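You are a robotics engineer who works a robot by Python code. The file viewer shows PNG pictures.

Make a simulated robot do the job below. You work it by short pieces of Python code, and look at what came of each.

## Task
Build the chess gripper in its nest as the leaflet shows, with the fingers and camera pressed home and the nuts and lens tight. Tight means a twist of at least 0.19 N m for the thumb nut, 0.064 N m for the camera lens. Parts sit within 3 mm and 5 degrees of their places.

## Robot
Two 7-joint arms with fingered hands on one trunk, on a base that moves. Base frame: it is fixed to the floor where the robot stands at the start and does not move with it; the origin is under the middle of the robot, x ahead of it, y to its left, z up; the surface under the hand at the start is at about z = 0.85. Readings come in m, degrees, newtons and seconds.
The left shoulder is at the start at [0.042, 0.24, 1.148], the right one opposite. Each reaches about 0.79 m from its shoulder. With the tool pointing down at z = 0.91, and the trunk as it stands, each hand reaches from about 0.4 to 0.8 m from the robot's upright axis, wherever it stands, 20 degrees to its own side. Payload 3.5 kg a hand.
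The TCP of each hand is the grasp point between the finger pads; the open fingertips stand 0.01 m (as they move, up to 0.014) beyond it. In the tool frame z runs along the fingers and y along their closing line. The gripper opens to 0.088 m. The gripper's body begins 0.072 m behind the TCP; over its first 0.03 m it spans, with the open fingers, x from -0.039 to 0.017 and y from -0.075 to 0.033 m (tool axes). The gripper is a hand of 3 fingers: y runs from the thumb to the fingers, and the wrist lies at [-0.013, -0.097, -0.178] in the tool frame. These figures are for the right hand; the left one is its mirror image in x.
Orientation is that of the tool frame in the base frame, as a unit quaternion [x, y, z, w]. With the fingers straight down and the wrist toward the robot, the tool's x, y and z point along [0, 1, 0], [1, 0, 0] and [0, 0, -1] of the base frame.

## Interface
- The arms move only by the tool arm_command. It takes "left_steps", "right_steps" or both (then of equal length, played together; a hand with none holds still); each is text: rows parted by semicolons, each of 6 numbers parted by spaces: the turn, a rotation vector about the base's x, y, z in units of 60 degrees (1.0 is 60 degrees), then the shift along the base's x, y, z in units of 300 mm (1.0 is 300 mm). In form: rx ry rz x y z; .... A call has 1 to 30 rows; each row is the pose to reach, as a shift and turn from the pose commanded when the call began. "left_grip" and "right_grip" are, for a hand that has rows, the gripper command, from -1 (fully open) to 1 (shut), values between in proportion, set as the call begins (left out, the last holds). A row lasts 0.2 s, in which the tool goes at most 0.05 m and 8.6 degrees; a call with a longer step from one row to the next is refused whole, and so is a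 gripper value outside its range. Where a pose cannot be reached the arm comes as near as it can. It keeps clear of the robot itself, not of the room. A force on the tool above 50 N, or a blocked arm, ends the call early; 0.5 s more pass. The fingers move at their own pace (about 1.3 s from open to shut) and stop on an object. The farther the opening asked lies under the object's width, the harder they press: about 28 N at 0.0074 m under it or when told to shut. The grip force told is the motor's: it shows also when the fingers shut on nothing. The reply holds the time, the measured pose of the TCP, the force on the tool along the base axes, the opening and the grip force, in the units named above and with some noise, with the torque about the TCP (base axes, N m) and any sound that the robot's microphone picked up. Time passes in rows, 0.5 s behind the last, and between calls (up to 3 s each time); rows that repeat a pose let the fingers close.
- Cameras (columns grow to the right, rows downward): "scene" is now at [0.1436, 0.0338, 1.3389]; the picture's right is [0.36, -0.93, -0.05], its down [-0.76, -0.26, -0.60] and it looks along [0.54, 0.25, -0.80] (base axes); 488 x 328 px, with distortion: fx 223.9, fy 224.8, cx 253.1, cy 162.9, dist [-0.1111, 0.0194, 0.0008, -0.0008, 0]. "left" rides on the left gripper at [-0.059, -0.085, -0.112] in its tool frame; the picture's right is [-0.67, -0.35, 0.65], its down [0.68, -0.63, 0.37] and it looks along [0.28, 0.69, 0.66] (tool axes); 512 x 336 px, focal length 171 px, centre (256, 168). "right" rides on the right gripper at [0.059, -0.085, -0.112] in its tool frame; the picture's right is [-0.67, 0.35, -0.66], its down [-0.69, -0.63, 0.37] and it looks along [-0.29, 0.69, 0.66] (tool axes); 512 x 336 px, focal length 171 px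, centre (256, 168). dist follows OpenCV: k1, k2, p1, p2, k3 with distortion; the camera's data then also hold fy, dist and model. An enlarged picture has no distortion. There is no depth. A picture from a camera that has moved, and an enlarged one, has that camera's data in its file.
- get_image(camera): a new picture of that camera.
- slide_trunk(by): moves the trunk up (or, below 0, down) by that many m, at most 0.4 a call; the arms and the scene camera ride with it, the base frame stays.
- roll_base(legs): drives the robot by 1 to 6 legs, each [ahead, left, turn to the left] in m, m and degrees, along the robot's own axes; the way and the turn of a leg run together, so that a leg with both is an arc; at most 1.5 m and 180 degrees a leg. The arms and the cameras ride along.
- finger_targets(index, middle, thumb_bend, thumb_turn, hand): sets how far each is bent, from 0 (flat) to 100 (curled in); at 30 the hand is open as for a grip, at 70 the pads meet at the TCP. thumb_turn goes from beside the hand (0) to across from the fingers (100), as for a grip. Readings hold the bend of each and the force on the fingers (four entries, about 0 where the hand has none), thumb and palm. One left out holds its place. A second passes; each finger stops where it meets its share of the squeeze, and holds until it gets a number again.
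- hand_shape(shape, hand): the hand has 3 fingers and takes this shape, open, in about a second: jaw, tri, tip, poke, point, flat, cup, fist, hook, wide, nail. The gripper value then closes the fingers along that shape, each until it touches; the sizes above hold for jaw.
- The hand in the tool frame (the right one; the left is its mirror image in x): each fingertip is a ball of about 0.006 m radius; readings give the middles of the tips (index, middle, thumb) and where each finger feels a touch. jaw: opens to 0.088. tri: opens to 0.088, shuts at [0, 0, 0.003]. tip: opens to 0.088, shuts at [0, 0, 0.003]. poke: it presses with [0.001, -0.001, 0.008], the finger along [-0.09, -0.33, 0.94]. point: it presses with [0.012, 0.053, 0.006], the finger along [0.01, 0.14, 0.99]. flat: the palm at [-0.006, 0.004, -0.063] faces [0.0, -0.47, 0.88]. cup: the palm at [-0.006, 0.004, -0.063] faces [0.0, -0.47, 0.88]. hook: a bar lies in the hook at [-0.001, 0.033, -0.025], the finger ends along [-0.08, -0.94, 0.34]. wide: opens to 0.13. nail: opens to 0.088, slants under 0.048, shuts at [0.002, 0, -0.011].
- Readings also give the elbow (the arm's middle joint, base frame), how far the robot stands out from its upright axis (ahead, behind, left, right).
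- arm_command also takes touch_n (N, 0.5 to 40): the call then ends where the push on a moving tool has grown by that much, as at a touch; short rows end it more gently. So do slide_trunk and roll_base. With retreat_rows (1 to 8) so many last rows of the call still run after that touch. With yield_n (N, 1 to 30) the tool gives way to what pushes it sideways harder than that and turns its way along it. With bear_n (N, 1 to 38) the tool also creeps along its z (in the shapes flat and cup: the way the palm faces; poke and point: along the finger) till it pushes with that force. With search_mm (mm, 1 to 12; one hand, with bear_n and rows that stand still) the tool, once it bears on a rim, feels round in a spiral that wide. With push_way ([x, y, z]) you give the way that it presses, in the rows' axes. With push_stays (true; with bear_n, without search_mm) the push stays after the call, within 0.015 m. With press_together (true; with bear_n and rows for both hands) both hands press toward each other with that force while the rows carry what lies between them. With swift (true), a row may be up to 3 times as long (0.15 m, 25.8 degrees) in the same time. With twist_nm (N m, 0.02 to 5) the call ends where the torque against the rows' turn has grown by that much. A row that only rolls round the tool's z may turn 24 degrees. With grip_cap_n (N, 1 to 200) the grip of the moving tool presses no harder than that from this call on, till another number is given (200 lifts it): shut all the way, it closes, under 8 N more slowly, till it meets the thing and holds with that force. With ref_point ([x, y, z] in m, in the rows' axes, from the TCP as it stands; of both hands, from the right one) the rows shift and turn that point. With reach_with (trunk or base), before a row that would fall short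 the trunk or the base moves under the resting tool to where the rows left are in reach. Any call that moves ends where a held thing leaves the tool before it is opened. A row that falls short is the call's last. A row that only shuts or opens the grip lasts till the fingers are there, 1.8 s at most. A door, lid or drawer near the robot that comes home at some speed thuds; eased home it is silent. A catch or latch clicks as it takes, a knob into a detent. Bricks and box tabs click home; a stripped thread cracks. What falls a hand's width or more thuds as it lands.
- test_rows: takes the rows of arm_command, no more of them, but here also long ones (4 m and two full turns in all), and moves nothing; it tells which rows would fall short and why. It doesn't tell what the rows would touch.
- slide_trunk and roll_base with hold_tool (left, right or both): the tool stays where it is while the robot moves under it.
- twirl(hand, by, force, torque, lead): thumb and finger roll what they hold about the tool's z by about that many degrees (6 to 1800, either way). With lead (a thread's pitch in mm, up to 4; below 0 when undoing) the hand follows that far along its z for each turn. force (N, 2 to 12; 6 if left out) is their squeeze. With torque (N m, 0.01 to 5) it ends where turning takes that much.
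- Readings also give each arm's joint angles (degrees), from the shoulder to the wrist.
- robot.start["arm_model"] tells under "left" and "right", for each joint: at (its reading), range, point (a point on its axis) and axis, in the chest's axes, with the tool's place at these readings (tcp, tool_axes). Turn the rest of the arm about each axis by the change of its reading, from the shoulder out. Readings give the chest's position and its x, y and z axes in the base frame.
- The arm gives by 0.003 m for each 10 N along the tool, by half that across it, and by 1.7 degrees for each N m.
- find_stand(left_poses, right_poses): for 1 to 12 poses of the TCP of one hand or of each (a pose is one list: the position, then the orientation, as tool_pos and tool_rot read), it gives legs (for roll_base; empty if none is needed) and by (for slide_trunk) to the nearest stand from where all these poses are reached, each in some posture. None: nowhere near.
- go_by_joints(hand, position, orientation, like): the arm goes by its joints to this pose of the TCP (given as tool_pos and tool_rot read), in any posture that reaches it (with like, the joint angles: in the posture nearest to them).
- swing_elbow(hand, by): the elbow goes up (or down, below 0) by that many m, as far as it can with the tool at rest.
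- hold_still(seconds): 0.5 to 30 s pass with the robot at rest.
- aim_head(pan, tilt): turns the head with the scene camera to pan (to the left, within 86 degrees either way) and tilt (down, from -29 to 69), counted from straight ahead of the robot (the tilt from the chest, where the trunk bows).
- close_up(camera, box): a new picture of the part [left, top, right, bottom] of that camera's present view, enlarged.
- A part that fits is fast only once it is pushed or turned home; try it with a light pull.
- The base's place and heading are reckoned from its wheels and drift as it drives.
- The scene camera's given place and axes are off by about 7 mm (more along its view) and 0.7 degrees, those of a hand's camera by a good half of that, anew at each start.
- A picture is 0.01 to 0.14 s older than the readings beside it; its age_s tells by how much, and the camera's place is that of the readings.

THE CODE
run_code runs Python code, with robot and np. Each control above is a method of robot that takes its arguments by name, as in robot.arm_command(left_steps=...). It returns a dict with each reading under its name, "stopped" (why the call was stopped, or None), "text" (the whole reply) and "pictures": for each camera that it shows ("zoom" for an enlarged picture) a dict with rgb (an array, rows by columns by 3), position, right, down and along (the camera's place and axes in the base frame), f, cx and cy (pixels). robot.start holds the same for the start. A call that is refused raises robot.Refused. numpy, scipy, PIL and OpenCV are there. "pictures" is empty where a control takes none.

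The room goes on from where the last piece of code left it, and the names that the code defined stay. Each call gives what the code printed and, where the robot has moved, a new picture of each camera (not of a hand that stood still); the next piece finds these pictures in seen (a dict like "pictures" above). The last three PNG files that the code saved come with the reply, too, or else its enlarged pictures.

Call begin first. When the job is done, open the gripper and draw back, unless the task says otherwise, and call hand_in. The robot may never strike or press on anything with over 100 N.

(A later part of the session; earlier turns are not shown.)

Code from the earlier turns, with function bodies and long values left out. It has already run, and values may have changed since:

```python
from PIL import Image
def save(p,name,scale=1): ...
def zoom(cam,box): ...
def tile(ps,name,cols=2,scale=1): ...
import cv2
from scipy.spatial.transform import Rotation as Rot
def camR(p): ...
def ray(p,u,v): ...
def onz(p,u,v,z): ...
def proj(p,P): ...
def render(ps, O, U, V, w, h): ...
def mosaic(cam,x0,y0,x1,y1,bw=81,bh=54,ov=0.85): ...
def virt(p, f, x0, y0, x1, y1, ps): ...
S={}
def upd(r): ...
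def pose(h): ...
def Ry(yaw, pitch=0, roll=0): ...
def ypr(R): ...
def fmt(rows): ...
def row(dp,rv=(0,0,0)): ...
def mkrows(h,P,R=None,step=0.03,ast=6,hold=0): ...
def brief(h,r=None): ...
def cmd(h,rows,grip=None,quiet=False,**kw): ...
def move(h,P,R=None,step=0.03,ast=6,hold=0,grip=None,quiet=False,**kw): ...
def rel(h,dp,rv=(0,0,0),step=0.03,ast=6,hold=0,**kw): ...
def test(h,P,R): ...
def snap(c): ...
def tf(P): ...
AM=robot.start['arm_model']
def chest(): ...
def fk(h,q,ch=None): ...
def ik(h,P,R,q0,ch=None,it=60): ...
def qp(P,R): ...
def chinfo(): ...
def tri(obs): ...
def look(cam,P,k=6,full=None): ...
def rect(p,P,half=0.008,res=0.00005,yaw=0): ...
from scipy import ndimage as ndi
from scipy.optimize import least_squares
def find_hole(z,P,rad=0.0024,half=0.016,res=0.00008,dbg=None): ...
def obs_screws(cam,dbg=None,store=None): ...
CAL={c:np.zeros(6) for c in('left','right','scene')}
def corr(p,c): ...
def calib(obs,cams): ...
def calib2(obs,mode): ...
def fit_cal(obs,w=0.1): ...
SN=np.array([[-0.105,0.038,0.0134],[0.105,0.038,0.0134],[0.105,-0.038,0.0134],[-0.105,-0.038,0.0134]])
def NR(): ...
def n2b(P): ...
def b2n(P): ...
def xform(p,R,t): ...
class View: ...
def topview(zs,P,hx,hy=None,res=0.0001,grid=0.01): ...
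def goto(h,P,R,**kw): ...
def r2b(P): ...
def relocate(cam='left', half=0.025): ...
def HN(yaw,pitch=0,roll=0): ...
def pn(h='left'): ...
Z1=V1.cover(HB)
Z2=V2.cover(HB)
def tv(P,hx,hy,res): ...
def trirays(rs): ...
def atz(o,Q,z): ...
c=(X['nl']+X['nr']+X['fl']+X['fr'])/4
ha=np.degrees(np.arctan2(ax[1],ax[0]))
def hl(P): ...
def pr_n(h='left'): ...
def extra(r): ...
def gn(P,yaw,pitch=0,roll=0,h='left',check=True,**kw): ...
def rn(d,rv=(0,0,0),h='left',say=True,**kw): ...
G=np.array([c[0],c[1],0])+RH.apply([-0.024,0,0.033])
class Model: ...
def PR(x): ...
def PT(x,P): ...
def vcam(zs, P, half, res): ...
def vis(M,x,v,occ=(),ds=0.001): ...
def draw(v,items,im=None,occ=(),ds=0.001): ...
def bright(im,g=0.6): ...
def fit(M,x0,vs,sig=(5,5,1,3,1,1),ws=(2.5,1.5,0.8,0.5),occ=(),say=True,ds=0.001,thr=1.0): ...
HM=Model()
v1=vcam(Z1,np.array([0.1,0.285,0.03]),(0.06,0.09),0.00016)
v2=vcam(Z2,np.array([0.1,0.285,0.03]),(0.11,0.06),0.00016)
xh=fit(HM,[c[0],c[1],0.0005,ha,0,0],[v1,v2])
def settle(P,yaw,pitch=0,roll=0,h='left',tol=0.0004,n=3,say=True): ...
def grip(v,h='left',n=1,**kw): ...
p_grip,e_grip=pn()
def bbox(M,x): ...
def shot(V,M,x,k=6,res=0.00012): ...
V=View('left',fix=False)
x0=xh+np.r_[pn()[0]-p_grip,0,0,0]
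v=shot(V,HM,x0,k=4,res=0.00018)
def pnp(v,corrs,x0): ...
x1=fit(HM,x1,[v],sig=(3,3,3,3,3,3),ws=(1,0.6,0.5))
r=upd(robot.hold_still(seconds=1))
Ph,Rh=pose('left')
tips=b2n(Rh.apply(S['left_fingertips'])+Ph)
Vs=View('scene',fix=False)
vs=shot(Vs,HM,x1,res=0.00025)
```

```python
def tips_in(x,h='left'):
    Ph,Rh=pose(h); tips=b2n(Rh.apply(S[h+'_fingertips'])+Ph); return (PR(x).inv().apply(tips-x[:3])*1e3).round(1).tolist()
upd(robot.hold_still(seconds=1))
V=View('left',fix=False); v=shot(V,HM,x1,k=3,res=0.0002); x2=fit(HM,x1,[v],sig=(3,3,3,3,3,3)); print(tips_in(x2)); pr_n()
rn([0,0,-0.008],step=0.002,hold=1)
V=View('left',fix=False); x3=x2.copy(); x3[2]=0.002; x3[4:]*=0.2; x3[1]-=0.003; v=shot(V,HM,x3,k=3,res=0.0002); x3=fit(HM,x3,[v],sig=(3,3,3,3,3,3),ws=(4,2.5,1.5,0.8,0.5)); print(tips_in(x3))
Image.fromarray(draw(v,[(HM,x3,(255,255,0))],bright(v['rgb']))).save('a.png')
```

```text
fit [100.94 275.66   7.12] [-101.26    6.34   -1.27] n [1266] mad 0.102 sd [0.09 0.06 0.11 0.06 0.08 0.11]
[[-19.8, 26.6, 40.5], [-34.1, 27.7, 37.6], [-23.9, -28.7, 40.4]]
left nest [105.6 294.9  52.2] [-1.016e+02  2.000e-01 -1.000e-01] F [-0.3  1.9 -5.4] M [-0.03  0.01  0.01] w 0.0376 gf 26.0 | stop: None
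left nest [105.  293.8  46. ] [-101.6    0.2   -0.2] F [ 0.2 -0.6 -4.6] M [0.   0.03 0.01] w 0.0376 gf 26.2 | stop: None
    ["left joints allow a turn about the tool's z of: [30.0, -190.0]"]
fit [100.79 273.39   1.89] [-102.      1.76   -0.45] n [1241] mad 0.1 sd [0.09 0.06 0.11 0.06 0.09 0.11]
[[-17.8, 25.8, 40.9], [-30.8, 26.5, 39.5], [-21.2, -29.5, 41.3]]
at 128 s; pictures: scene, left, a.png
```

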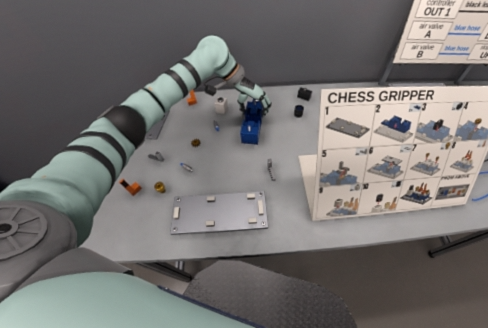

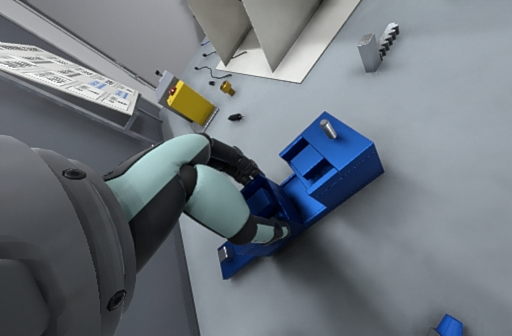

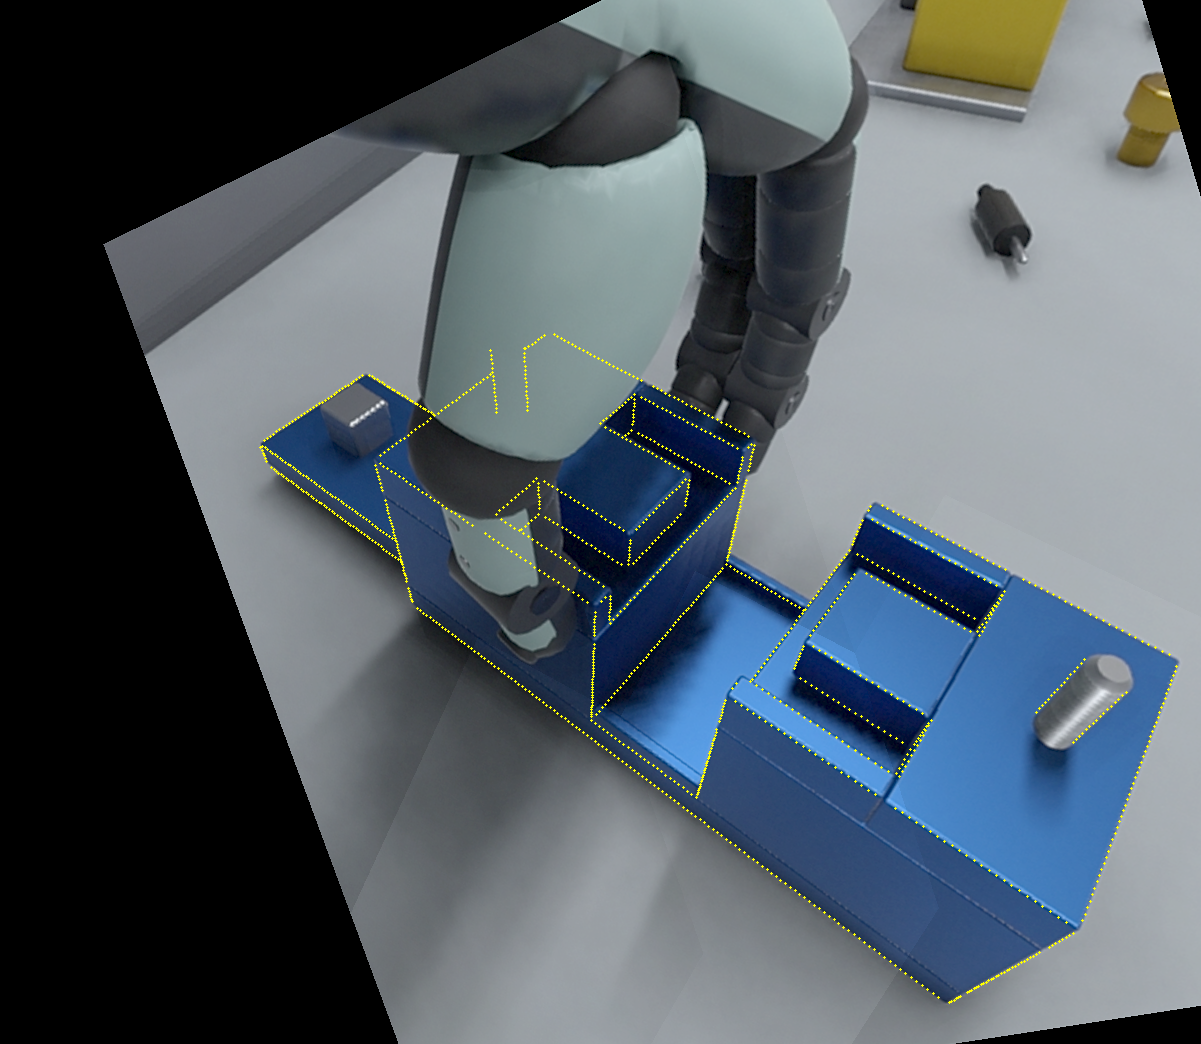

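```python
def tips_n(h='left',key='_fingertips'):
    Ph,Rh=pose(h); return b2n(Rh.apply(S[h+key])+Ph)
def drawtips(v,im,h='left'):
    for P in tips_n(h):
        u=proj(v,P); rr=0.006*v['f']/((P-v['position'])@v['along']); cv2.circle(im,(int(u[0]),int(u[1])),int(rr),(255,0,0),1)
    return im
im=drawtips(v,bright(v['rgb'])); Image.fromarray(im[300:800,300:900]).resize((1200,1000)).save('a.png')
for i in range(3):
    rn([0,0,-0.002],step=0.002,hold=1)
```

```text
left nest [104.7 294.6  43.8] [-101.6    0.2   -0.2] F [-0.3 -1.  -4.9] M [-0.04 -0.03 -0.01] w 0.0376 gf 25.9 | stop: None
    ["left joints allow a turn about the tool's z of: [30.0, -190.0]"]
left nest [104.  294.6  43.7] [-101.6    0.2   -0.2] F [ 0.7 -0.2 -1.1] M [-0.07  0.05  0.02] w 0.0376 gf 26.4 | stop: None
    ["left joints allow a turn about the tool's z of: [30.0, -190.0]"]
left nest [103.9 294.5  43.4] [-1.016e+02  2.000e-01 -1.000e-01] F [1.6 1.4 2.3] M [-0.05  0.01  0.03] w 0.0376 gf 26.0 | stop: None
    ["left joints allow a turn about the tool's z of: [30.0, -190.0]"]
at 129 s; pictures: scene, left, a.png
```

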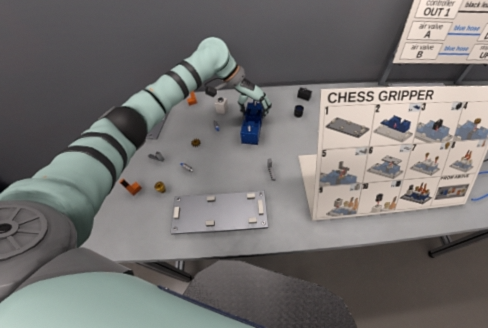

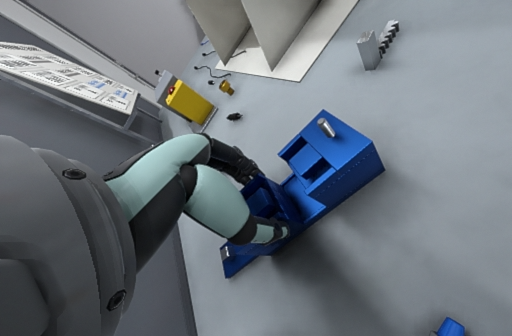

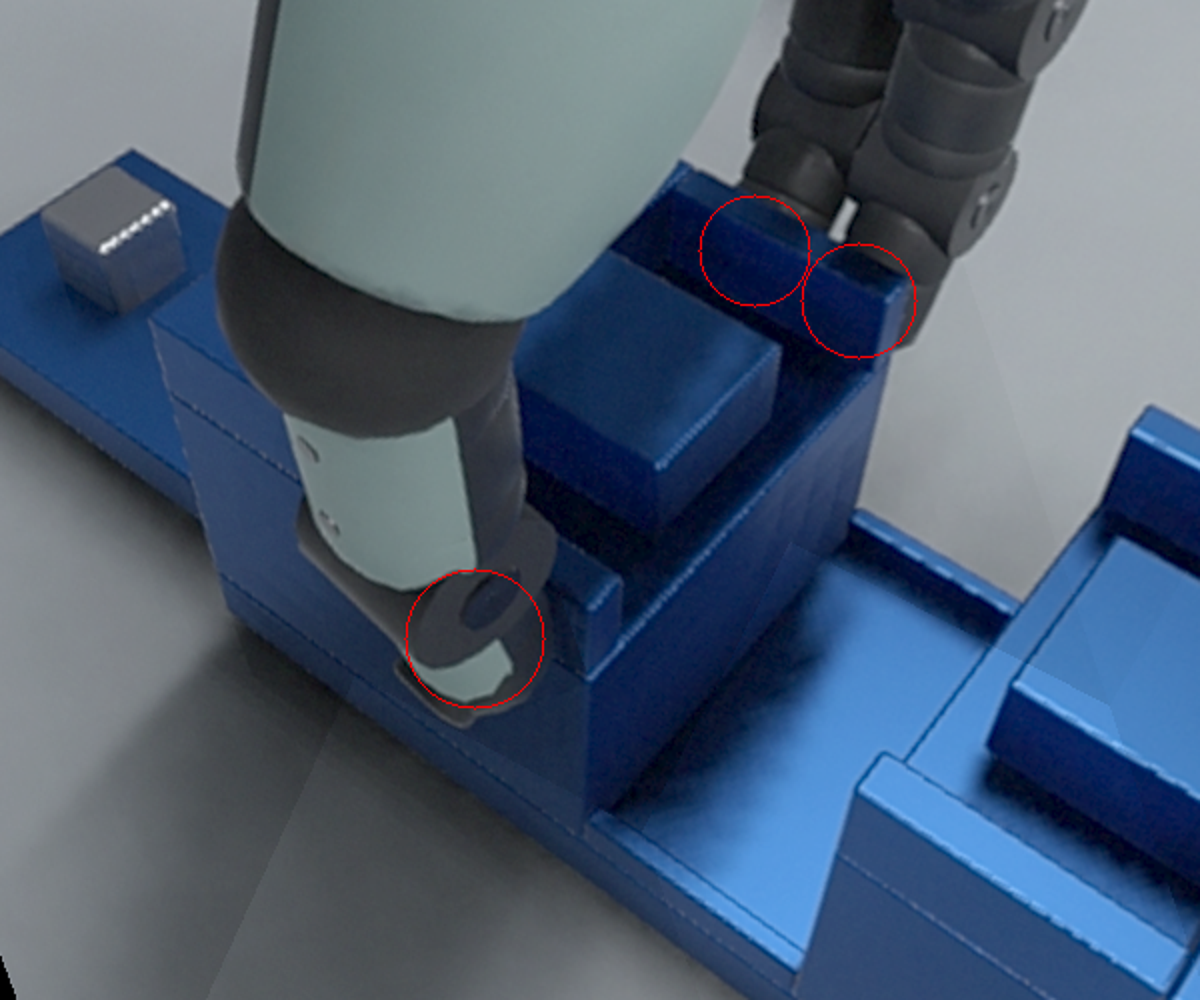

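```python
for i in range(9):
    r=rn([0,0,-0.0015],step=0.0015,hold=2,say=False); p,e=pn(); print((p*1e3).round(1),S.get('left_mean force'),S['left_finger forces'],S['left_gripper_width'],(np.array(S['left_fingertips'])*1e3).round(1).tolist())
    if S['left_contact_force'][2]>22: break
```

```text
[104.5 293.4  43.2] [-0.45, 1.53, 5.14] [16.3, 8.9, 0.1, 0.0, 27.0, 0.1] 0.0375 [[-4.5, 25.8, 2.7], [8.5, 26.6, 3.7], [-0.8, -29.5, 2.1]]
[104.6 293.3  43. ] [-0.37, 1.91, 7.31] [16.2, 8.9, 0.0, 0.1, 26.9, 0.0] 0.0375 [[-4.5, 25.8, 2.7], [9.0, 27.2, 3.3], [-0.8, -29.5, 2.1]]
[104.6 293.5  42.8] [-0.07, 1.16, 9.18] [16.5, 9.2, 0.0, 0.1, 26.8, 0.1] 0.0375 [[-4.5, 25.8, 2.7], [9.0, 27.2, 3.3], [-0.8, -29.5, 2.1]]
[105.3 295.   42. ] [1.68, 1.92, 13.17] [16.7, 9.4, 0.1, 0.0, 27.5, 0.0] 0.0375 [[-4.5, 25.8, 2.7], [9.0, 27.2, 3.3], [-0.8, -29.5, 2.1]]
[105.5 294.8  41.6] [2.22, 2.8, 15.15] [16.9, 9.6, 0.0, 0.0, 28.2, 0.1] 0.0375 [[-4.5, 25.8, 2.7], [9.2, 25.6, 3.3], [-0.8, -29.5, 2.1]]
[106.  294.1  41.1] [1.24, 2.46, 17.19] [16.4, 9.6, 0.1, 0.1, 28.7, 0.1] 0.0378 [[-4.5, 25.8, 2.7], [9.2, 25.6, 3.3], [-0.8, -29.5, 2.1]]
[106.1 293.8  40.6] [0.21, 1.94, 19.3] [16.9, 9.8, 0.0, 0.0, 26.9, 0.0] 0.0379 [[-4.7, 25.1, 2.4], [9.2, 25.6, 3.3], [-0.8, -29.5, 2.1]]
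[105.4 293.3  38.7] [0.18, 1.25, 21.06] [16.6, 9.8, 0.0, 0.0, 27.5, 0.0] 0.0379 [[-4.7, 25.1, 2.4], [9.2, 25.6, 3.3], [-0.8, -29.5, 2.1]]
[106.6 292.9  37.5] [1.01, 1.37, 21.6] [16.5, 9.8, 0.0, 0.0, 27.3, 0.0] 0.0379 [[-4.7, 25.1, 2.4], [9.2, 25.6, 3.3], [1.2, -29.9, 2.1]]
at 136 s; pictures: scene, left
```

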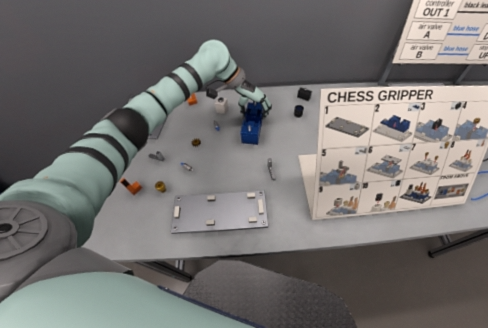

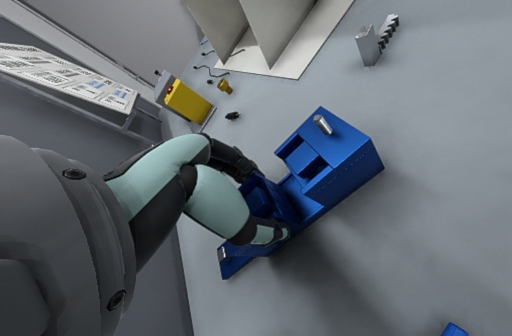

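```python
rn([0,0,0.007],step=0.002,hold=1)
grip(-1,n=2)
rn([0,0,0.075],step=0.015)
V=View('left'); x0=np.array([0.1008,0.2725,0.0005,-102,0,0]); v=shot(V,HM,x0,k=4,res=0.0002); xh=fit(HM,x0,[v],sig=(3,3,1,3,.3,.3))
print(S['left_joint angles'])
def chest_at(x,y,hd,dz=0.03):
    # chest pose for a base stand; dz = trunk above its start height
    Rz=Rot.from_euler('z',hd,degrees=True); bow=8.2-59*dz
    return Rz.apply([0.0142-0.3*dz,0,1.148+dz])+[x,y,0],(Rz*Rot.from_euler('y',bow,degrees=True)).as_matrix()
rng=np.random.default_rng(0)
def postures(h,P,R,ch,n=40):
    rg=np.array(AM[h]['range']); out=[]
    for i in range(n):
        q,ok=ik(h,P,R,rng.uniform(rg[:,0],rg[:,1]),ch)
        if ok: out.append((np.minimum(q-rg[:,0],rg[:,1]-q).min(),q,fk(h,q,ch)[2][3]))
    return sorted(out,key=lambda o:-o[0])
for hd in (0,21,45):
    ch=chest_at(-0.16,0,hd,0.06)
    print('heading',hd)
    for m,q,el in postures('left',n2b([-0.009,0,0.045]),HN(90),ch)[:6]: print('  ',round(m),q.round(0),b2n(el).round(2))
print('pick')
for m,q,el in postures('left',n2b([0.109,0.311,0.04]),HN(-12),chest())[:8]: print('  ',round(m),q.round(0),b2n(el).round(2))
```

```text
left nest [106.6 293.   38. ] [-1.018e+02  2.000e-01 -1.000e-01] F [ 0.4 -0.1  6.6] M [ 0.   -0.05 -0.02] w 0.0378 gf 25.8 | stop: None
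    ["left joints allow a turn about the tool's z of: [30.0, -190.0]"]
left nest [105.5 293.5  38.8] [-1.016e+02  2.000e-01 -1.000e-01] F [-0.7  0.3 -0.2] M [ 0.03 -0.01  0.01] w 0.0873 gf 0.0 | stop: None
    ["left joints allow a turn about the tool's z of: [30.0, -190.0]"]
   bend [31.0, 30.0, 33.0, 97.0] ff [0.1, 0.1, 0.0, 0.1, 0.1, 0.1] tips [[-5.3, 47.1, 2.7], [8.9, 50.2, 3.7], [1.0, -51.1, 2.0]]
left nest [105.6 295.  108.4] [-1.016e+02  2.000e-01 -1.000e-01] F [-0.1 -0.2  0. ] M [ 0.01 -0.02 -0.03] w 0.0873 gf 0.0 | stop: None
    ["left joints allow a turn about the tool's z of: [40.0, -150.0]"]
left screws [(1, [0.5, 0.7])] corr [-0.5 -0.4  0.2] [0.01 0.02 0.  ] res px 0.01
fit [ 99.15 270.9    0.45] [-1.0214e+02  0.0000e+00 -3.0000e-02] n [1276] mad 0.077 sd [0.09 0.07 0.16 0.06 0.09 0.1 ]
[64.2, 42.2, -35.4, 64.8, 121.2, -95.9, -26.5]
heading 0
   20 [  81.   40.  -91.   96. -144.  134.  -44.] [-0.18 -0.02  0.33]
   18 [ 109.   29. -129.   95.  -94.   88.  -25.] [-0.09 -0.04  0.44]
   9 [ 114.   24. -138.   95.  -82.   78.  -26.] [-0.06 -0.05  0.46]
   3 [  69.   39.  -75.   96.  146. -161. -105.] [-0.19 -0.03  0.28]
heading 21
   32 [  98.    9. -106.   69. -124.  117.  -52.] [-0.15 -0.1   0.36]
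   30 [ 105.    7. -116.   69. -107.  106.  -47.] [-0.13 -0.11  0.39]
   30 [ 105.    7. -116.   69. -107.  106.  -47.] [-0.13 -0.11  0.39]
   28 [ 106.    6. -119.   69. -103.  103.  -47.] [-0.12 -0.11  0.4 ]
   11 [ 116.   -2. -136.   68.  -76.   87.  -47.] [-0.07 -0.14  0.43]
   3 [ 120.   -7. -144.   68.  -63.   81.  -49.] [-0.05 -0.15  0.43]
heading 45
pick
   49 [  46.   26.  -23.   86.   46. -100.   72.] [-0.14  0.05  0.14]
   46 [  90.   50. -101.   87.   69.  -60.  104.] [-0.16  0.12  0.35]
   27 [ 102.   46. -120.   87. -134.   48.  -95.] [-0.13  0.12  0.4 ]
   27 [ 102.   46. -120.   87.   71.  -48.  110.] [-0.13  0.12  0.4 ]
   25 [  42.    2.    4.   86.   24. -102.   48.] [-0.06 -0.01  0.1 ]
   19 [  87.   50.  -96.   87. -145.   63. -112.] [-0.17  0.12  0.34]
   19 [ 107.   43. -128.   87. -131.   42.  -89.] [-0.11  0.12  0.41]
   16 [  83.   51.  -91.   87. -148.   66. -115.] [-0.17  0.12  0.33]
at 141 s; pictures: scene, left, 534_zoom.png, 535_zoom.png, 536_zoom.png
```

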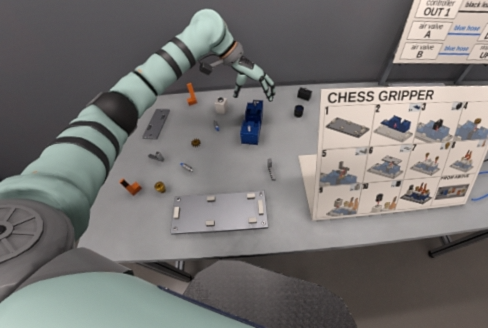

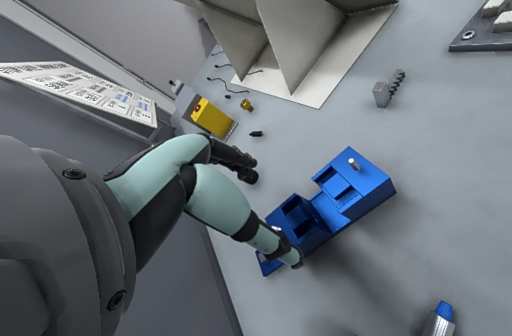

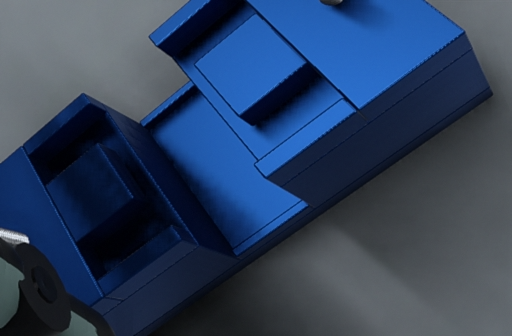

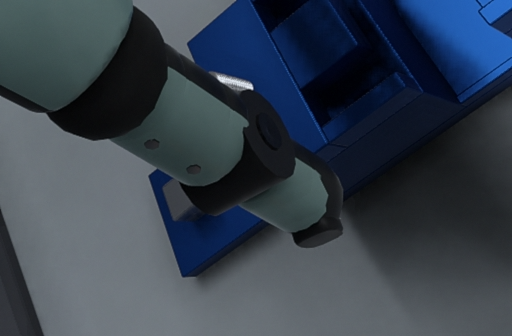

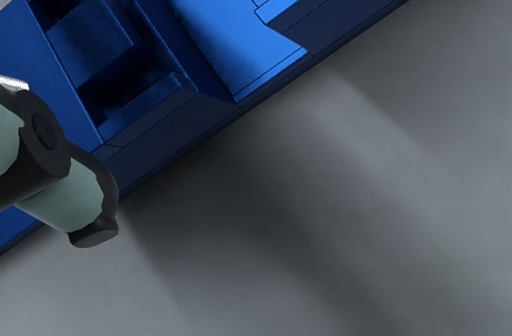

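```python
gn([-0.02,0.22,0.28],-50,grip=-0.45)
Pa=n2b([-0.02,0.22,0.30]); Ra=HN(-12)
for m,q,el in postures('left',Pa,Ra,chest(),60): 
    if q[5]>0: print('  ',round(m),q.round(0),b2n(el).round(2))
print(S['left_joint angles'])
```

```text
left nest [-19.  218.5 279.5] [-50.6   0.2  -0.1] F [0.3 0.3 0.4] M [-0.01  0.03  0.02] w 0.0623 gf 0.0 | stop: None
    ["left joints allow a turn about the tool's z of: [70.0, -90.0]"]
   24 [  89.   86.  -58.  120. -134.  101. -145.] [-0.32  0.05  0.42]
   24 [ 115.   89.  -90.  120. -124.   87. -137.] [-0.32  0.03  0.47]
   21 [  79.   82.  -45.  119. -140.  109. -151.] [-0.32  0.06  0.4 ]
   19 [  75.   80.  -40.  119. -144.  113. -153.] [-0.32  0.06  0.38]
   16 [  72.   78.  -35.  119. -147.  117. -156.] [-0.31  0.07  0.37]
   10 [152. -13. 136. 119.  75.  68.  97.] [ 0.11 -0.11  0.52]
   5 [ 85. -18.  53. 120.  55. 159.  65.] [0.09 0.   0.26]
   4 [144. -19. 126. 120.  75.  79.  94.] [ 0.13 -0.1   0.49]
   3 [157.  -7. 144. 119.  74.  57. 100.] [ 0.08 -0.11  0.56]
   3 [ 85. -18.  53. 120.  54. 161.  64.] [0.09 0.   0.26]
   3 [ -17.  144.   31.  112.  -93.   55. -131.] [-0.27 -0.04  0.56]
   3 [ 85. -18.  53. 120.  54. 161.  64.] [0.09 0.   0.26]
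   3 [ 85. -18.  53. 120.  54. 161.  64.] [0.09 0.   0.26]
   3 [ -63.  131.   88.  111. -122.   85. -140.] [-0.31  0.01  0.47]
[62.1, 84.9, -30.8, 114.5, 116.3, -85.8, 43.5]
at 143 s; pictures: scene, left
```

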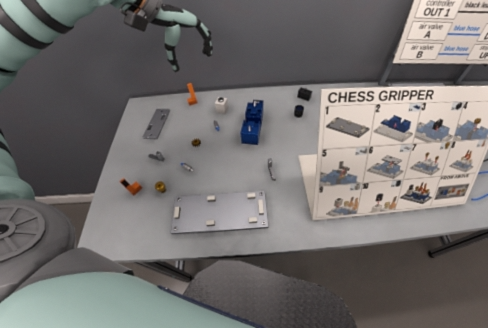

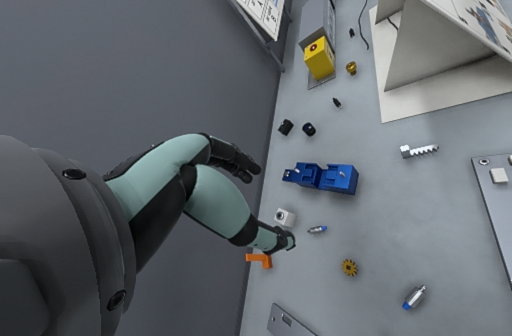

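```python
def gj(h,Pn,R,like):
    r=upd(robot.go_by_joints(hand=h,position=[float(a) for a in n2b(Pn)],orientation=[float(a) for a in R.as_quat()],like=[float(a) for a in like])); pr_n(h); extra(r); print(S[h+'_joint angles'],b2n(S[h+'_elbow']).round(3)); return r
gj('left',[-0.02,0.20,0.30],HN(-12),[115,89,-90,120,-124,87,-137])
print(test('left',n2b([0.109,0.311,0.03]),HN(-12,-7)))
```

```text
left nest [-20.7 200.3 299.8] [-11.9  -0.2  -0.1] F [-0.1 -0.4  0.1] M [-0.01  0.   -0.01] w 0.0623 gf 0.1 | stop: None
[115.9, 90.8, -88.7, 124.9, -124.5, 89.4, -135.4] [-0.33   0.018  0.47 ]
every row is in reach
left fingertips at the last pose, as now bent (base frame): [[0.624, 0.188, 0.873], [0.622, 0.202, 0.873], [0.548, 0.18, 0.883]]
at 147 s; pictures: scene, left
```

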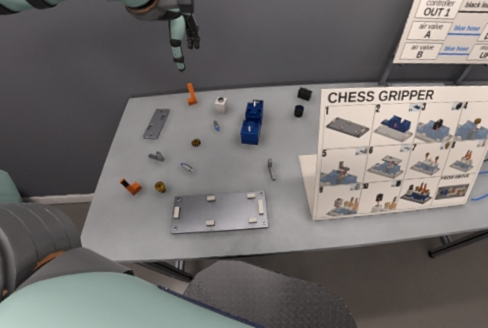

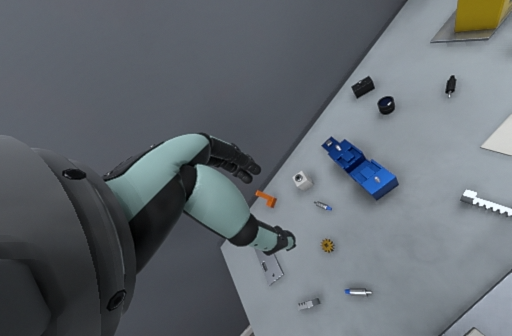

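```python
G=PT(xh,np.array([-0.039,0,0.029])); yg=xh[3]+90
gn(G+[0,0,0.10],yg,-7); gn(G+[0,0,0.045],yg,-7,step=0.015); settle(G+[0,0,0.045],yg,-7)
print(S['left_joint angles'])
V=View('left',fix=False); v=shot(V,HM,xh,k=4,res=0.0002); x1=fit(HM,xh,[v],sig=(3,3,1.5,2,.5,.5)); print(tips_in(x1))
Image.fromarray(drawtips(v,draw(v,[(HM,x1,(255,255,0))],bright(v['rgb'])))).save('a.png')
```

```text
left nest [108.  310.  129.9] [-12.4  -6.9  -0. ] F [ 0.2 -0.9  0.6] M [-0.02  0.01 -0.03] w 0.0623 gf 0.0 | stop: None
    ["left joints allow a turn about the tool's z of: [30.0, -90.0]"]
left nest [106.8 308.5  74. ] [-11.8  -6.9   0. ] F [-1.4  0.1  0.2] M [0.   0.01 0.01] w 0.0623 gf 0.0 | stop: None
    ["left joints allow a turn about the tool's z of: [30.0, -90.0]"]
left nest [108.8 309.   74.2] [-11.8  -7.2   0.1] F [ 0.1 -0.2  1.1] M [ 0.04 -0.01  0.  ] w 0.0623 gf 0.1 | stop: None
[90.6, 51.6, -93.4, 84.8, -132.1, 67.9, -125.0]
fit [ 99.57 271.59  -0.57] [-1.021e+02  8.000e-02  1.700e-01] n [1260] mad 0.064 sd [0.07 0.08 0.15 0.05 0.1  0.09]
[[-75.8, 5.8, 67.3], [-75.8, -7.7, 66.4], [0.4, 1.9, 77.4]]
at 154 s; pictures: scene, left, a.png
```

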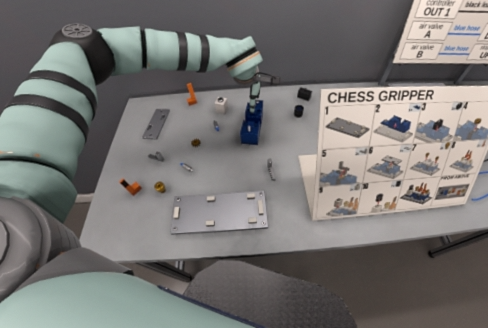

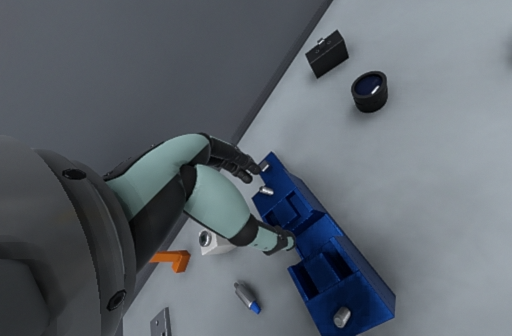

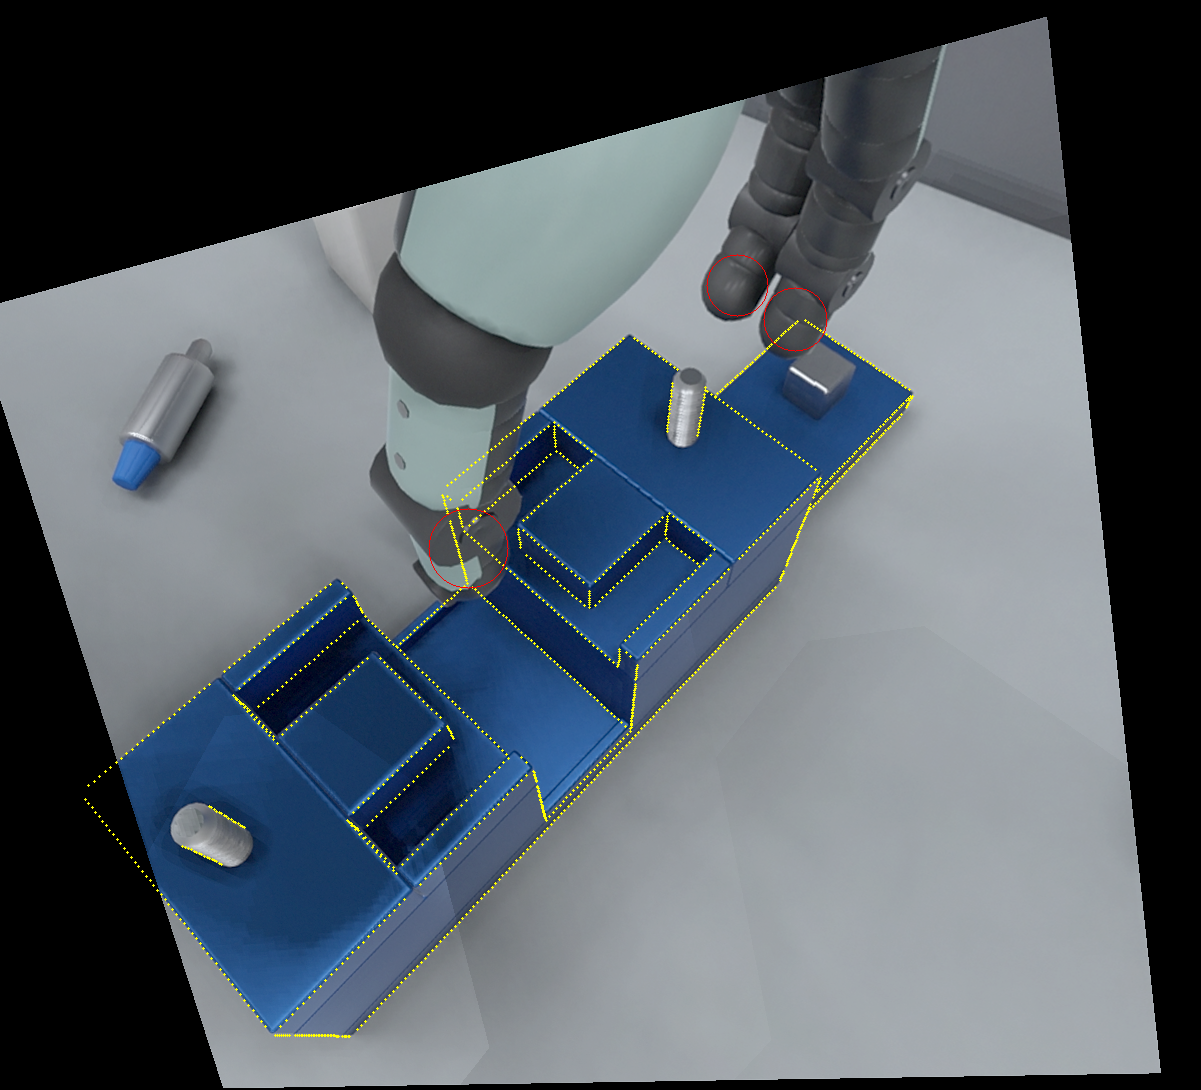

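```python
rn(PR(x1).apply([-0.001,-0.0012,0]),hold=1)
r=rn([0,0,-0.046],step=0.005,touch_n=4); print(tips_in(x1))
if not r['stopped']:
    grip(1,n=3,grip_cap_n=200); print(tips_in(x1))
    p_grip,_=pn()
    rn([0,0,0.012],step=0.002,hold=2)
    x0=x1+np.r_[pn()[0]-p_grip,0,0,0]
    V=View('left',fix=False); v=shot(V,HM,x0,k=4,res=0.0002); x2=fit(HM,x0,[v],sig=(3,3,3,3,3,3),ws=(4,2.5,1.5,0.8,0.5)); print(tips_in(x2))
    Image.fromarray(drawtips(v,draw(v,[(HM,x2,(255,255,0))],bright(v['rgb'])))).save('a.png')
```

```text
left nest [107.6 309.6  74.6] [-11.8  -7.2   0.1] F [-0.5  0.5 -0.5] M [ 0.01 -0.01 -0.01] w 0.0623 gf 0.1 | stop: None
    ["left joints allow a turn about the tool's z of: [30.0, -80.0]"]
left nest [106.5 310.6  28. ] [-11.8  -7.2   0.1] F [0.1 0.1 0.1] M [ 0.01 -0.    0.01] w 0.0623 gf 0.1 | stop: None
    ["left joints allow a turn about the tool's z of: [30.0, -80.0]"]
[[-76.8, 3.3, 21.1], [-76.8, -10.2, 20.2], [-0.6, -0.6, 31.1]]
left nest [106.8 310.3  28.5] [-11.8  -7.1   0. ] F [-0.6 -0.7 -0.3] M [ 0.08 -0.04 -0.02] w 0.0409 gf 27.8 | stop: None
    ["left joints allow a turn about the tool's z of: [30.0, -80.0]"]
   bend [48.0, 48.0, 55.0, 100.0] ff [17.4, 9.6, 0.0, 0.1, 27.6, 0.1] tips [[-5.0, 30.0, 2.6], [8.8, 30.3, 2.4], [-0.1, -28.2, 3.2]]
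[[-68.9, 3.7, 22.7], [-69.2, -10.1, 22.9], [-11.0, -0.9, 29.4]]
left nest [107.3 310.8  41.6] [-11.8  -7.1   0. ] F [ 0.6  0.9 -6.5] M [ 0.25 -0.07  0.02] w 0.0401 gf 27.7 | stop: None
    ["left joints allow a turn about the tool's z of: [30.0, -80.0]"]
fit [ 99.16 271.65  11.09] [-101.94    0.85    0.11] n [1037] mad 0.07 sd [0.07 0.09 0.14 0.05 0.11 0.1 ]
[[-69.8, 4.7, 23.3], [-70.1, -9.1, 23.4], [-12.0, -0.1, 30.6]]
at 161 s; pictures: scene, left, a.png
```

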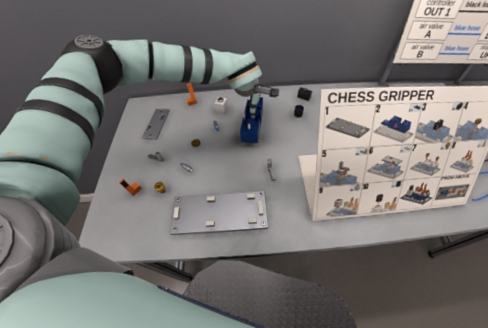

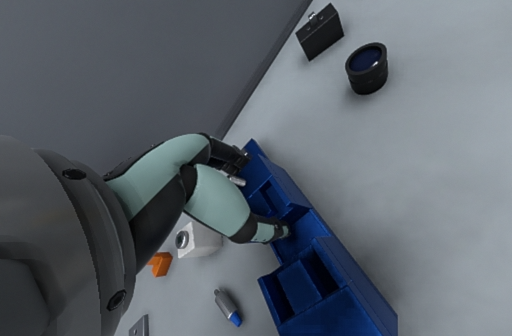

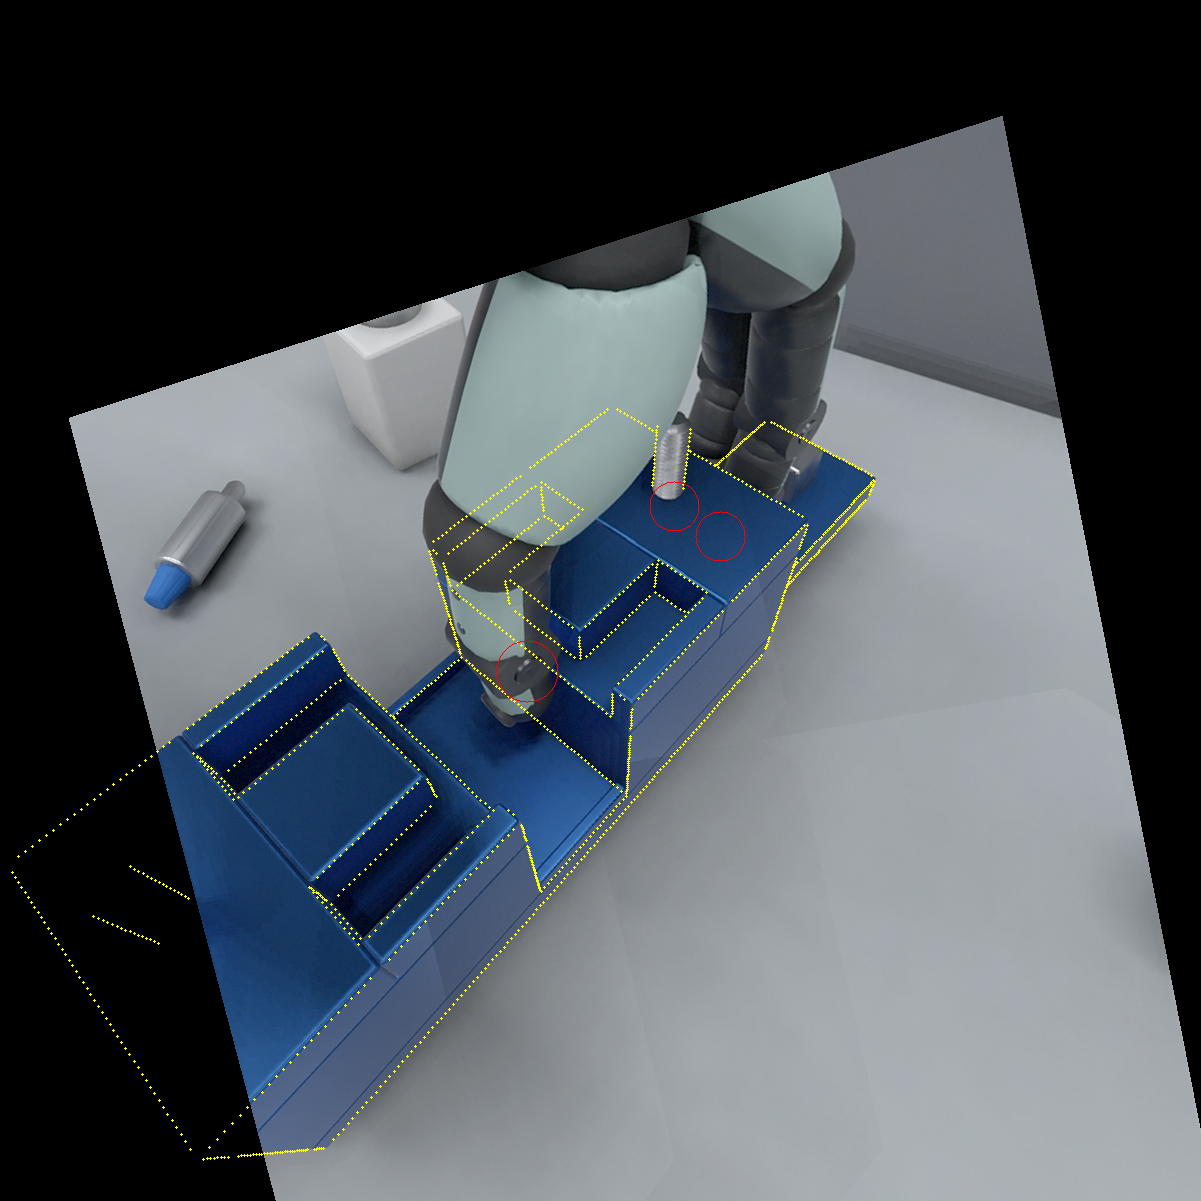

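```python
def tooln(h='left'):
    p,R=pose(h); return b2n(p),NR().inv()*R
def x_from(P,R):
    z=R.apply([0,0,1.]); ax=np.cross([0,0,1.],z); s=np.linalg.norm(ax); rv=ax/s*np.arctan2(s,z[2]) if s>1e-9 else np.zeros(3)
    yaw=(Rot.from_rotvec(rv).inv()*R).as_rotvec()[2]
    return np.r_[P,np.degrees(yaw),np.degrees(rv[:2])]
def inhand(x,h='left'):
    p,R=tooln(h); return R.inv().apply(x[:3]-p),R.inv()*PR(x)
def held(IH,h='left'):
    p,R=tooln(h); return x_from(p+R.apply(IH[0]),R*IH[1])
def toolfor(IH,x):
    x=np.asarray(x,float); R=PR(x)*IH[1].inv(); return n2b(x[:3]-R.apply(IH[0])),NR()*R
def carry(IH,x,h='left',**kw):
    P,R=toolfor(IH,x); r=goto(h,P,R,quiet=True,**kw); pr_n(h); extra(r); return r
IH=inhand(x2)
rn([0,0,0.045],step=0.005)
carry(IH,[0.06,0.16,0.056,-70,0,0],step=0.01,ast=2.5); print(S['left_joint angles'])
carry(IH,[0.06,0.17,0.056,-30,0,0],step=0.01,ast=2.5); print(S['left_joint angles'],b2n(S['left_elbow']))
x0=held(IH); V=View('left',fix=False); v=shot(V,HM,x0,k=3,res=0.00025); x2=fit(HM,x0,[v],sig=(3,3,3,3,3,3),ws=(4,2.5,1.5,0.8,0.5)); print(x0,tips_in(x2))
```

```text
left nest [105.3 310.6  85.3] [-11.8  -7.1   0. ] F [ 0.6 -0.7 -7.1] M [ 0.22 -0.04  0.04] w 0.0396 gf 27.8 | stop: None
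    ["left joints allow a turn about the tool's z of: [30.0, -90.0]"]
left nest [ 46.  198.5  86.7] [20.1 -7.8 -0.1] F [ 0.6 -0.  -6.1] M [ 0.23  0.1  -0.03] w 0.0395 gf 28.0 | stop: None
    ["left joints allow a turn about the tool's z of: [80.0, -300.0]"]
[94.9, 60.6, -96.9, 115.4, -145.4, 97.3, -87.5]
left nest [ 25.7 188.4  85.7] [60.  -7.6 -0.2] F [-0.2 -0.  -6.8] M [0.09 0.21 0.02] w 0.0395 gf 27.6 | stop: None
    ["left joints allow a turn about the tool's z of: [120.0, -260.0]"]
[94.6, 56.5, -95.5, 109.4, -139.7, 115.8, -64.0] [-0.18819244  0.11672482  0.3827    ]
fit [ 59.84 169.54  56.33] [-29.98   0.57  -0.15] n [1011] mad 0.067 sd [0.08 0.06 0.14 0.05 0.1  0.1 ]
[  0.06061112   0.16845837   0.05553405 -30.1229913    0.12088306
   0.28771201] [[-68.5, 4.5, 22.6], [-68.5, -10.0, 22.4], [-9.8, 0.8, 29.5]]
at 170 s; pictures: scene, left, 585_zoom.png, 586_zoom.png, 587_zoom.png
```

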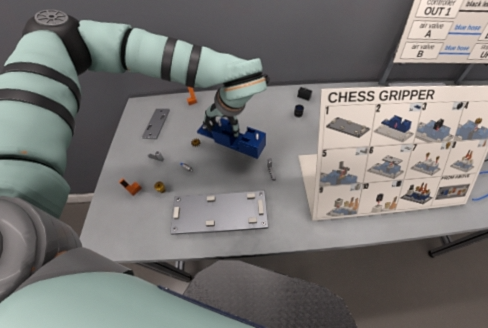

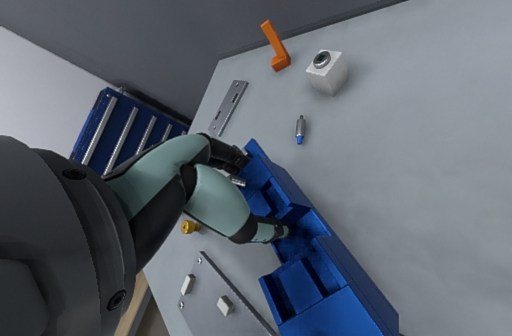

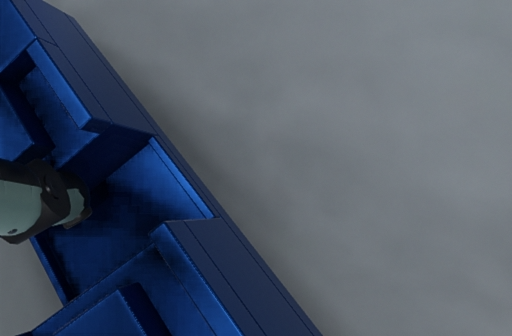

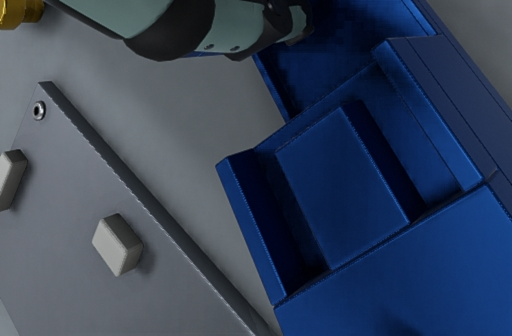

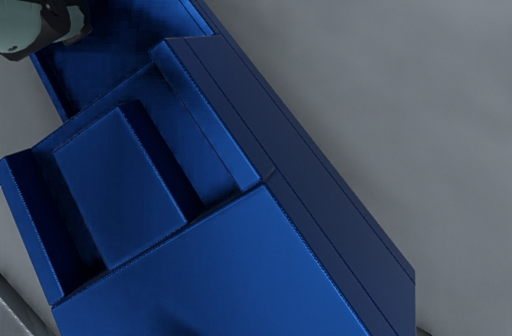

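```python
IH=inhand(x2)
carry(IH,[0.06,0.15,0.056,0,0,0],step=0.01,ast=2.5); print(S['left_joint angles'])
r=upd(robot.roll_base(legs=[[-0.13,0,0]])); chinfo(); pr_n(); extra(r)
print(held(IH))
carry(IH,[0.03,0.0,0.05,0,0,0],step=0.008,ast=2.5,hold=2); print(S['left_joint angles'])
upd(robot.aim_head(pan=20,tilt=52))
dbg=[]
Vs=View('scene',fix=False); 
for P in SN:
    z=Vs.look(P); d=find_hole(z,P,half=0.022,res=0.0001,dbg=dbg); print(None if d is None else ((d[0]-P).round(4),d[1:]))
tile(dbg,'a.png',4)
```

```text
left nest [ 20.8 148.8  84.9] [90.  -8.   0.3] F [ 0.1 -0.5 -8.3] M [ 0.01  0.21 -0.03] w 0.0388 gf 28.2 | stop: None
    ["left joints allow a turn about the tool's z of: [90.0, -220.0]"]
[89.0, 54.4, -88.4, 108.0, -134.2, 127.5, -42.2]
chest [-1.4990e-01  1.0000e-04  1.1809e+00] bow 6.1 [-0.257, 0.198] [-0.1549, -0.0018, 0.2] [0.531, 0.251, 0.456, 0.566]
left nest [-26.2  26.1  85.6] [90.  -8.   0.3] F [ 0.5 -0.2 -7. ] M [0.01 0.26 0.01] w 0.0388 gf 28.1 | stop: None
[ 0.01301281  0.02658013  0.05651673 -0.015342    0.11313712 -0.27821566]
left nest [-10.1  -0.9  77.9] [90.  -7.9  0.2] F [-0.3 -1.1 -6.4] M [-0.02  0.25  0.  ] w 0.0388 gf 28.0 | stop: None
    ["left joints allow a turn about the tool's z of: [90.0, -220.0]"]
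[88.3, 50.9, -87.5, 110.3, -134.1, 128.5, -36.9]
(array([-0.008 , -0.0149,  0.    ]), (np.float64(0.002571290747483503), np.float64(0.0002127488669656481)))
None
(array([-0.0081,  0.0091,  0.    ]), (np.float64(0.002092185122274888), np.float64(8.603141112736328e-05)))
(array([-0.006 ,  0.0095,  0.    ]), (np.float64(0.0018993242960283184), np.float64(7.164426463302949e-05)))
at 177 s; pictures: scene, right, left, a.png
```

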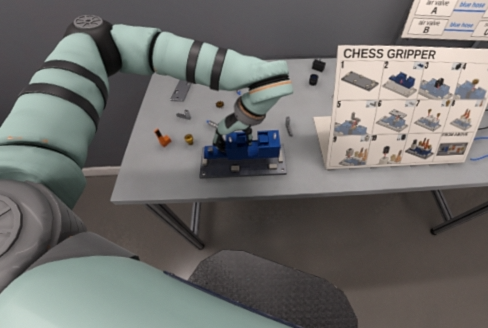

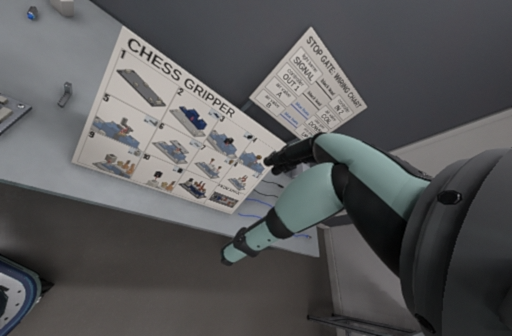

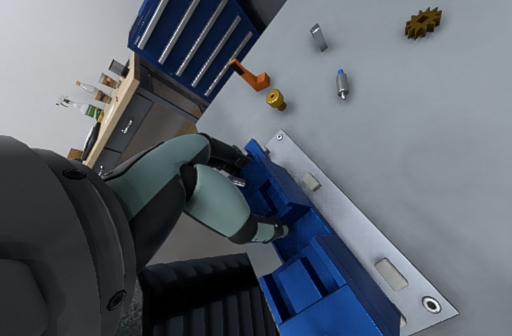

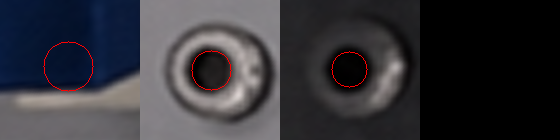

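```python
relocate(half=0.015)
SC=n2b(SN)
Vs=View('scene',fix=False); OB3=[]
for k in (2,3):
    zr=Vs.rawlook(SN[k]); z=Vs.cv(zr); Q,_,_=find_hole(z,SN[k],half=0.022,res=0.0001); OB3.append(dict(k=k,p=zr,uv=proj(z,Q)))
CAL['scene']=fit_cal(OB3,0.3)
NM=Model().box((-115,115),(-48,48),(0,10))
for s_ in(-1,1): NM.box((-30,-10),(s_*25.3,s_*37.3),(10,22)).box((70,90),(s_*25.3,s_*37.3),(10,22))
NM.box((-109.3,-97.3),(-14,14),(10,22)).box((95.3,107.3),(-18,18),(10,22))
Z0=np.zeros(6)
def measure(M,x0,cams=('left','scene'),sig=(3,3,3,3,3,3),ws=(2.5,1.5,0.8,0.5),k={'left':5,'right':6,'scene':6},res={'left':0.00015,'right':0.00018,'scene':0.0003},occ=(),extra_items=(),each=False,skip=(),name='a.png',scale=None):
    vs=[]
    for cam in cams:
        V=View(cam,half=0.008,skip=skip); vs.append(shot(V,M,x0,k[cam],res[cam]))
    if each and len(vs)>1:
        for v in vs: fit(M,x0,[v],sig,ws,occ)
    x=fit(M,x0,vs,sig,ws,occ)
    ims=[]
    for v in vs:
        im=draw(v,[(M,x,(255,255,0))],bright(v['rgb']),occ=occ)
        for M2,x2_ in extra_items: im=draw(v,[(M2,x2_,(0,255,0))],im,occ=[(M,x)])
        ims.append(im)
    hh=max(i.shape[0] for i in ims); hh=min(max(hh,500),900)
    Image.fromarray(np.concatenate([cv2.resize(i,(int(i.shape[1]*hh/i.shape[0]),hh),interpolation=cv2.INTER_AREA if i.shape[0]>hh else cv2.INTER_CUBIC) for i in ims],1)).save(name)
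    globals()['LASTV']=vs
    return x
carry(IH,[0.03,0.0,0.03,0,0,0],step=0.005,ast=2.5,hold=3)
x2=measure(HM,held(IH),each=True,extra_items=[(NM,Z0)]); print(held(IH))
```

```text
nest moved [-0.5  0.3  0. ] -0.08 n 2 scale 1.0023 {'p': array([0.25752333, 0.1743171 , 0.85      ]), 'a': np.float64(-68.34420286357458)}
[  4.1    3.56 -10.42] [-0.35  0.28 -0.03] 0.07376816639759473
left nest [-10.1   0.   58.6] [90.  -8.   0.4] F [-0.4  0.1 -6.3] M [-0.02  0.25  0.02] w 0.0388 gf 28.2 | stop: None
    ["left joints allow a turn about the tool's z of: [80.0, -210.0]"]
left screws [(0, [0.3, -2.0]), (1, [0.7, -1.8])] corr [-0.6  1.7 -0.4] [0.05 0.03 0.  ] res px 0.05
scene screws [(0, [0.4, -0.5]), (1, [0.0, -0.1]), (2, [-0.0, 0.1]), (3, [0.3, 0.3])] corr [ 0.4 -2.  -0.1] [ 0.16 -0.06  0.02] res px 0.46
fit [29.3   1.71 29.02] [ 0.29  1.62 -0.72] n [1035] mad 0.11 sd [0.08 0.08 0.14 0.05 0.12 0.1 ]
fit [29.2   2.89 28.67] [ 0.06  1.33 -0.8 ] n [1391] mad 0.109 sd [0.08 0.24 0.33 0.09 0.14 0.11]
fit [29.36  2.02 29.75] [ 0.37  1.53 -0.72] n [994, 1377] mad 0.14 sd [0.05 0.07 0.06 0.04 0.1  0.06]
[ 0.02914835  0.00040402  0.0295024  -0.05310295  0.00850918 -0.25851635]
at 179 s; pictures: scene, left
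```

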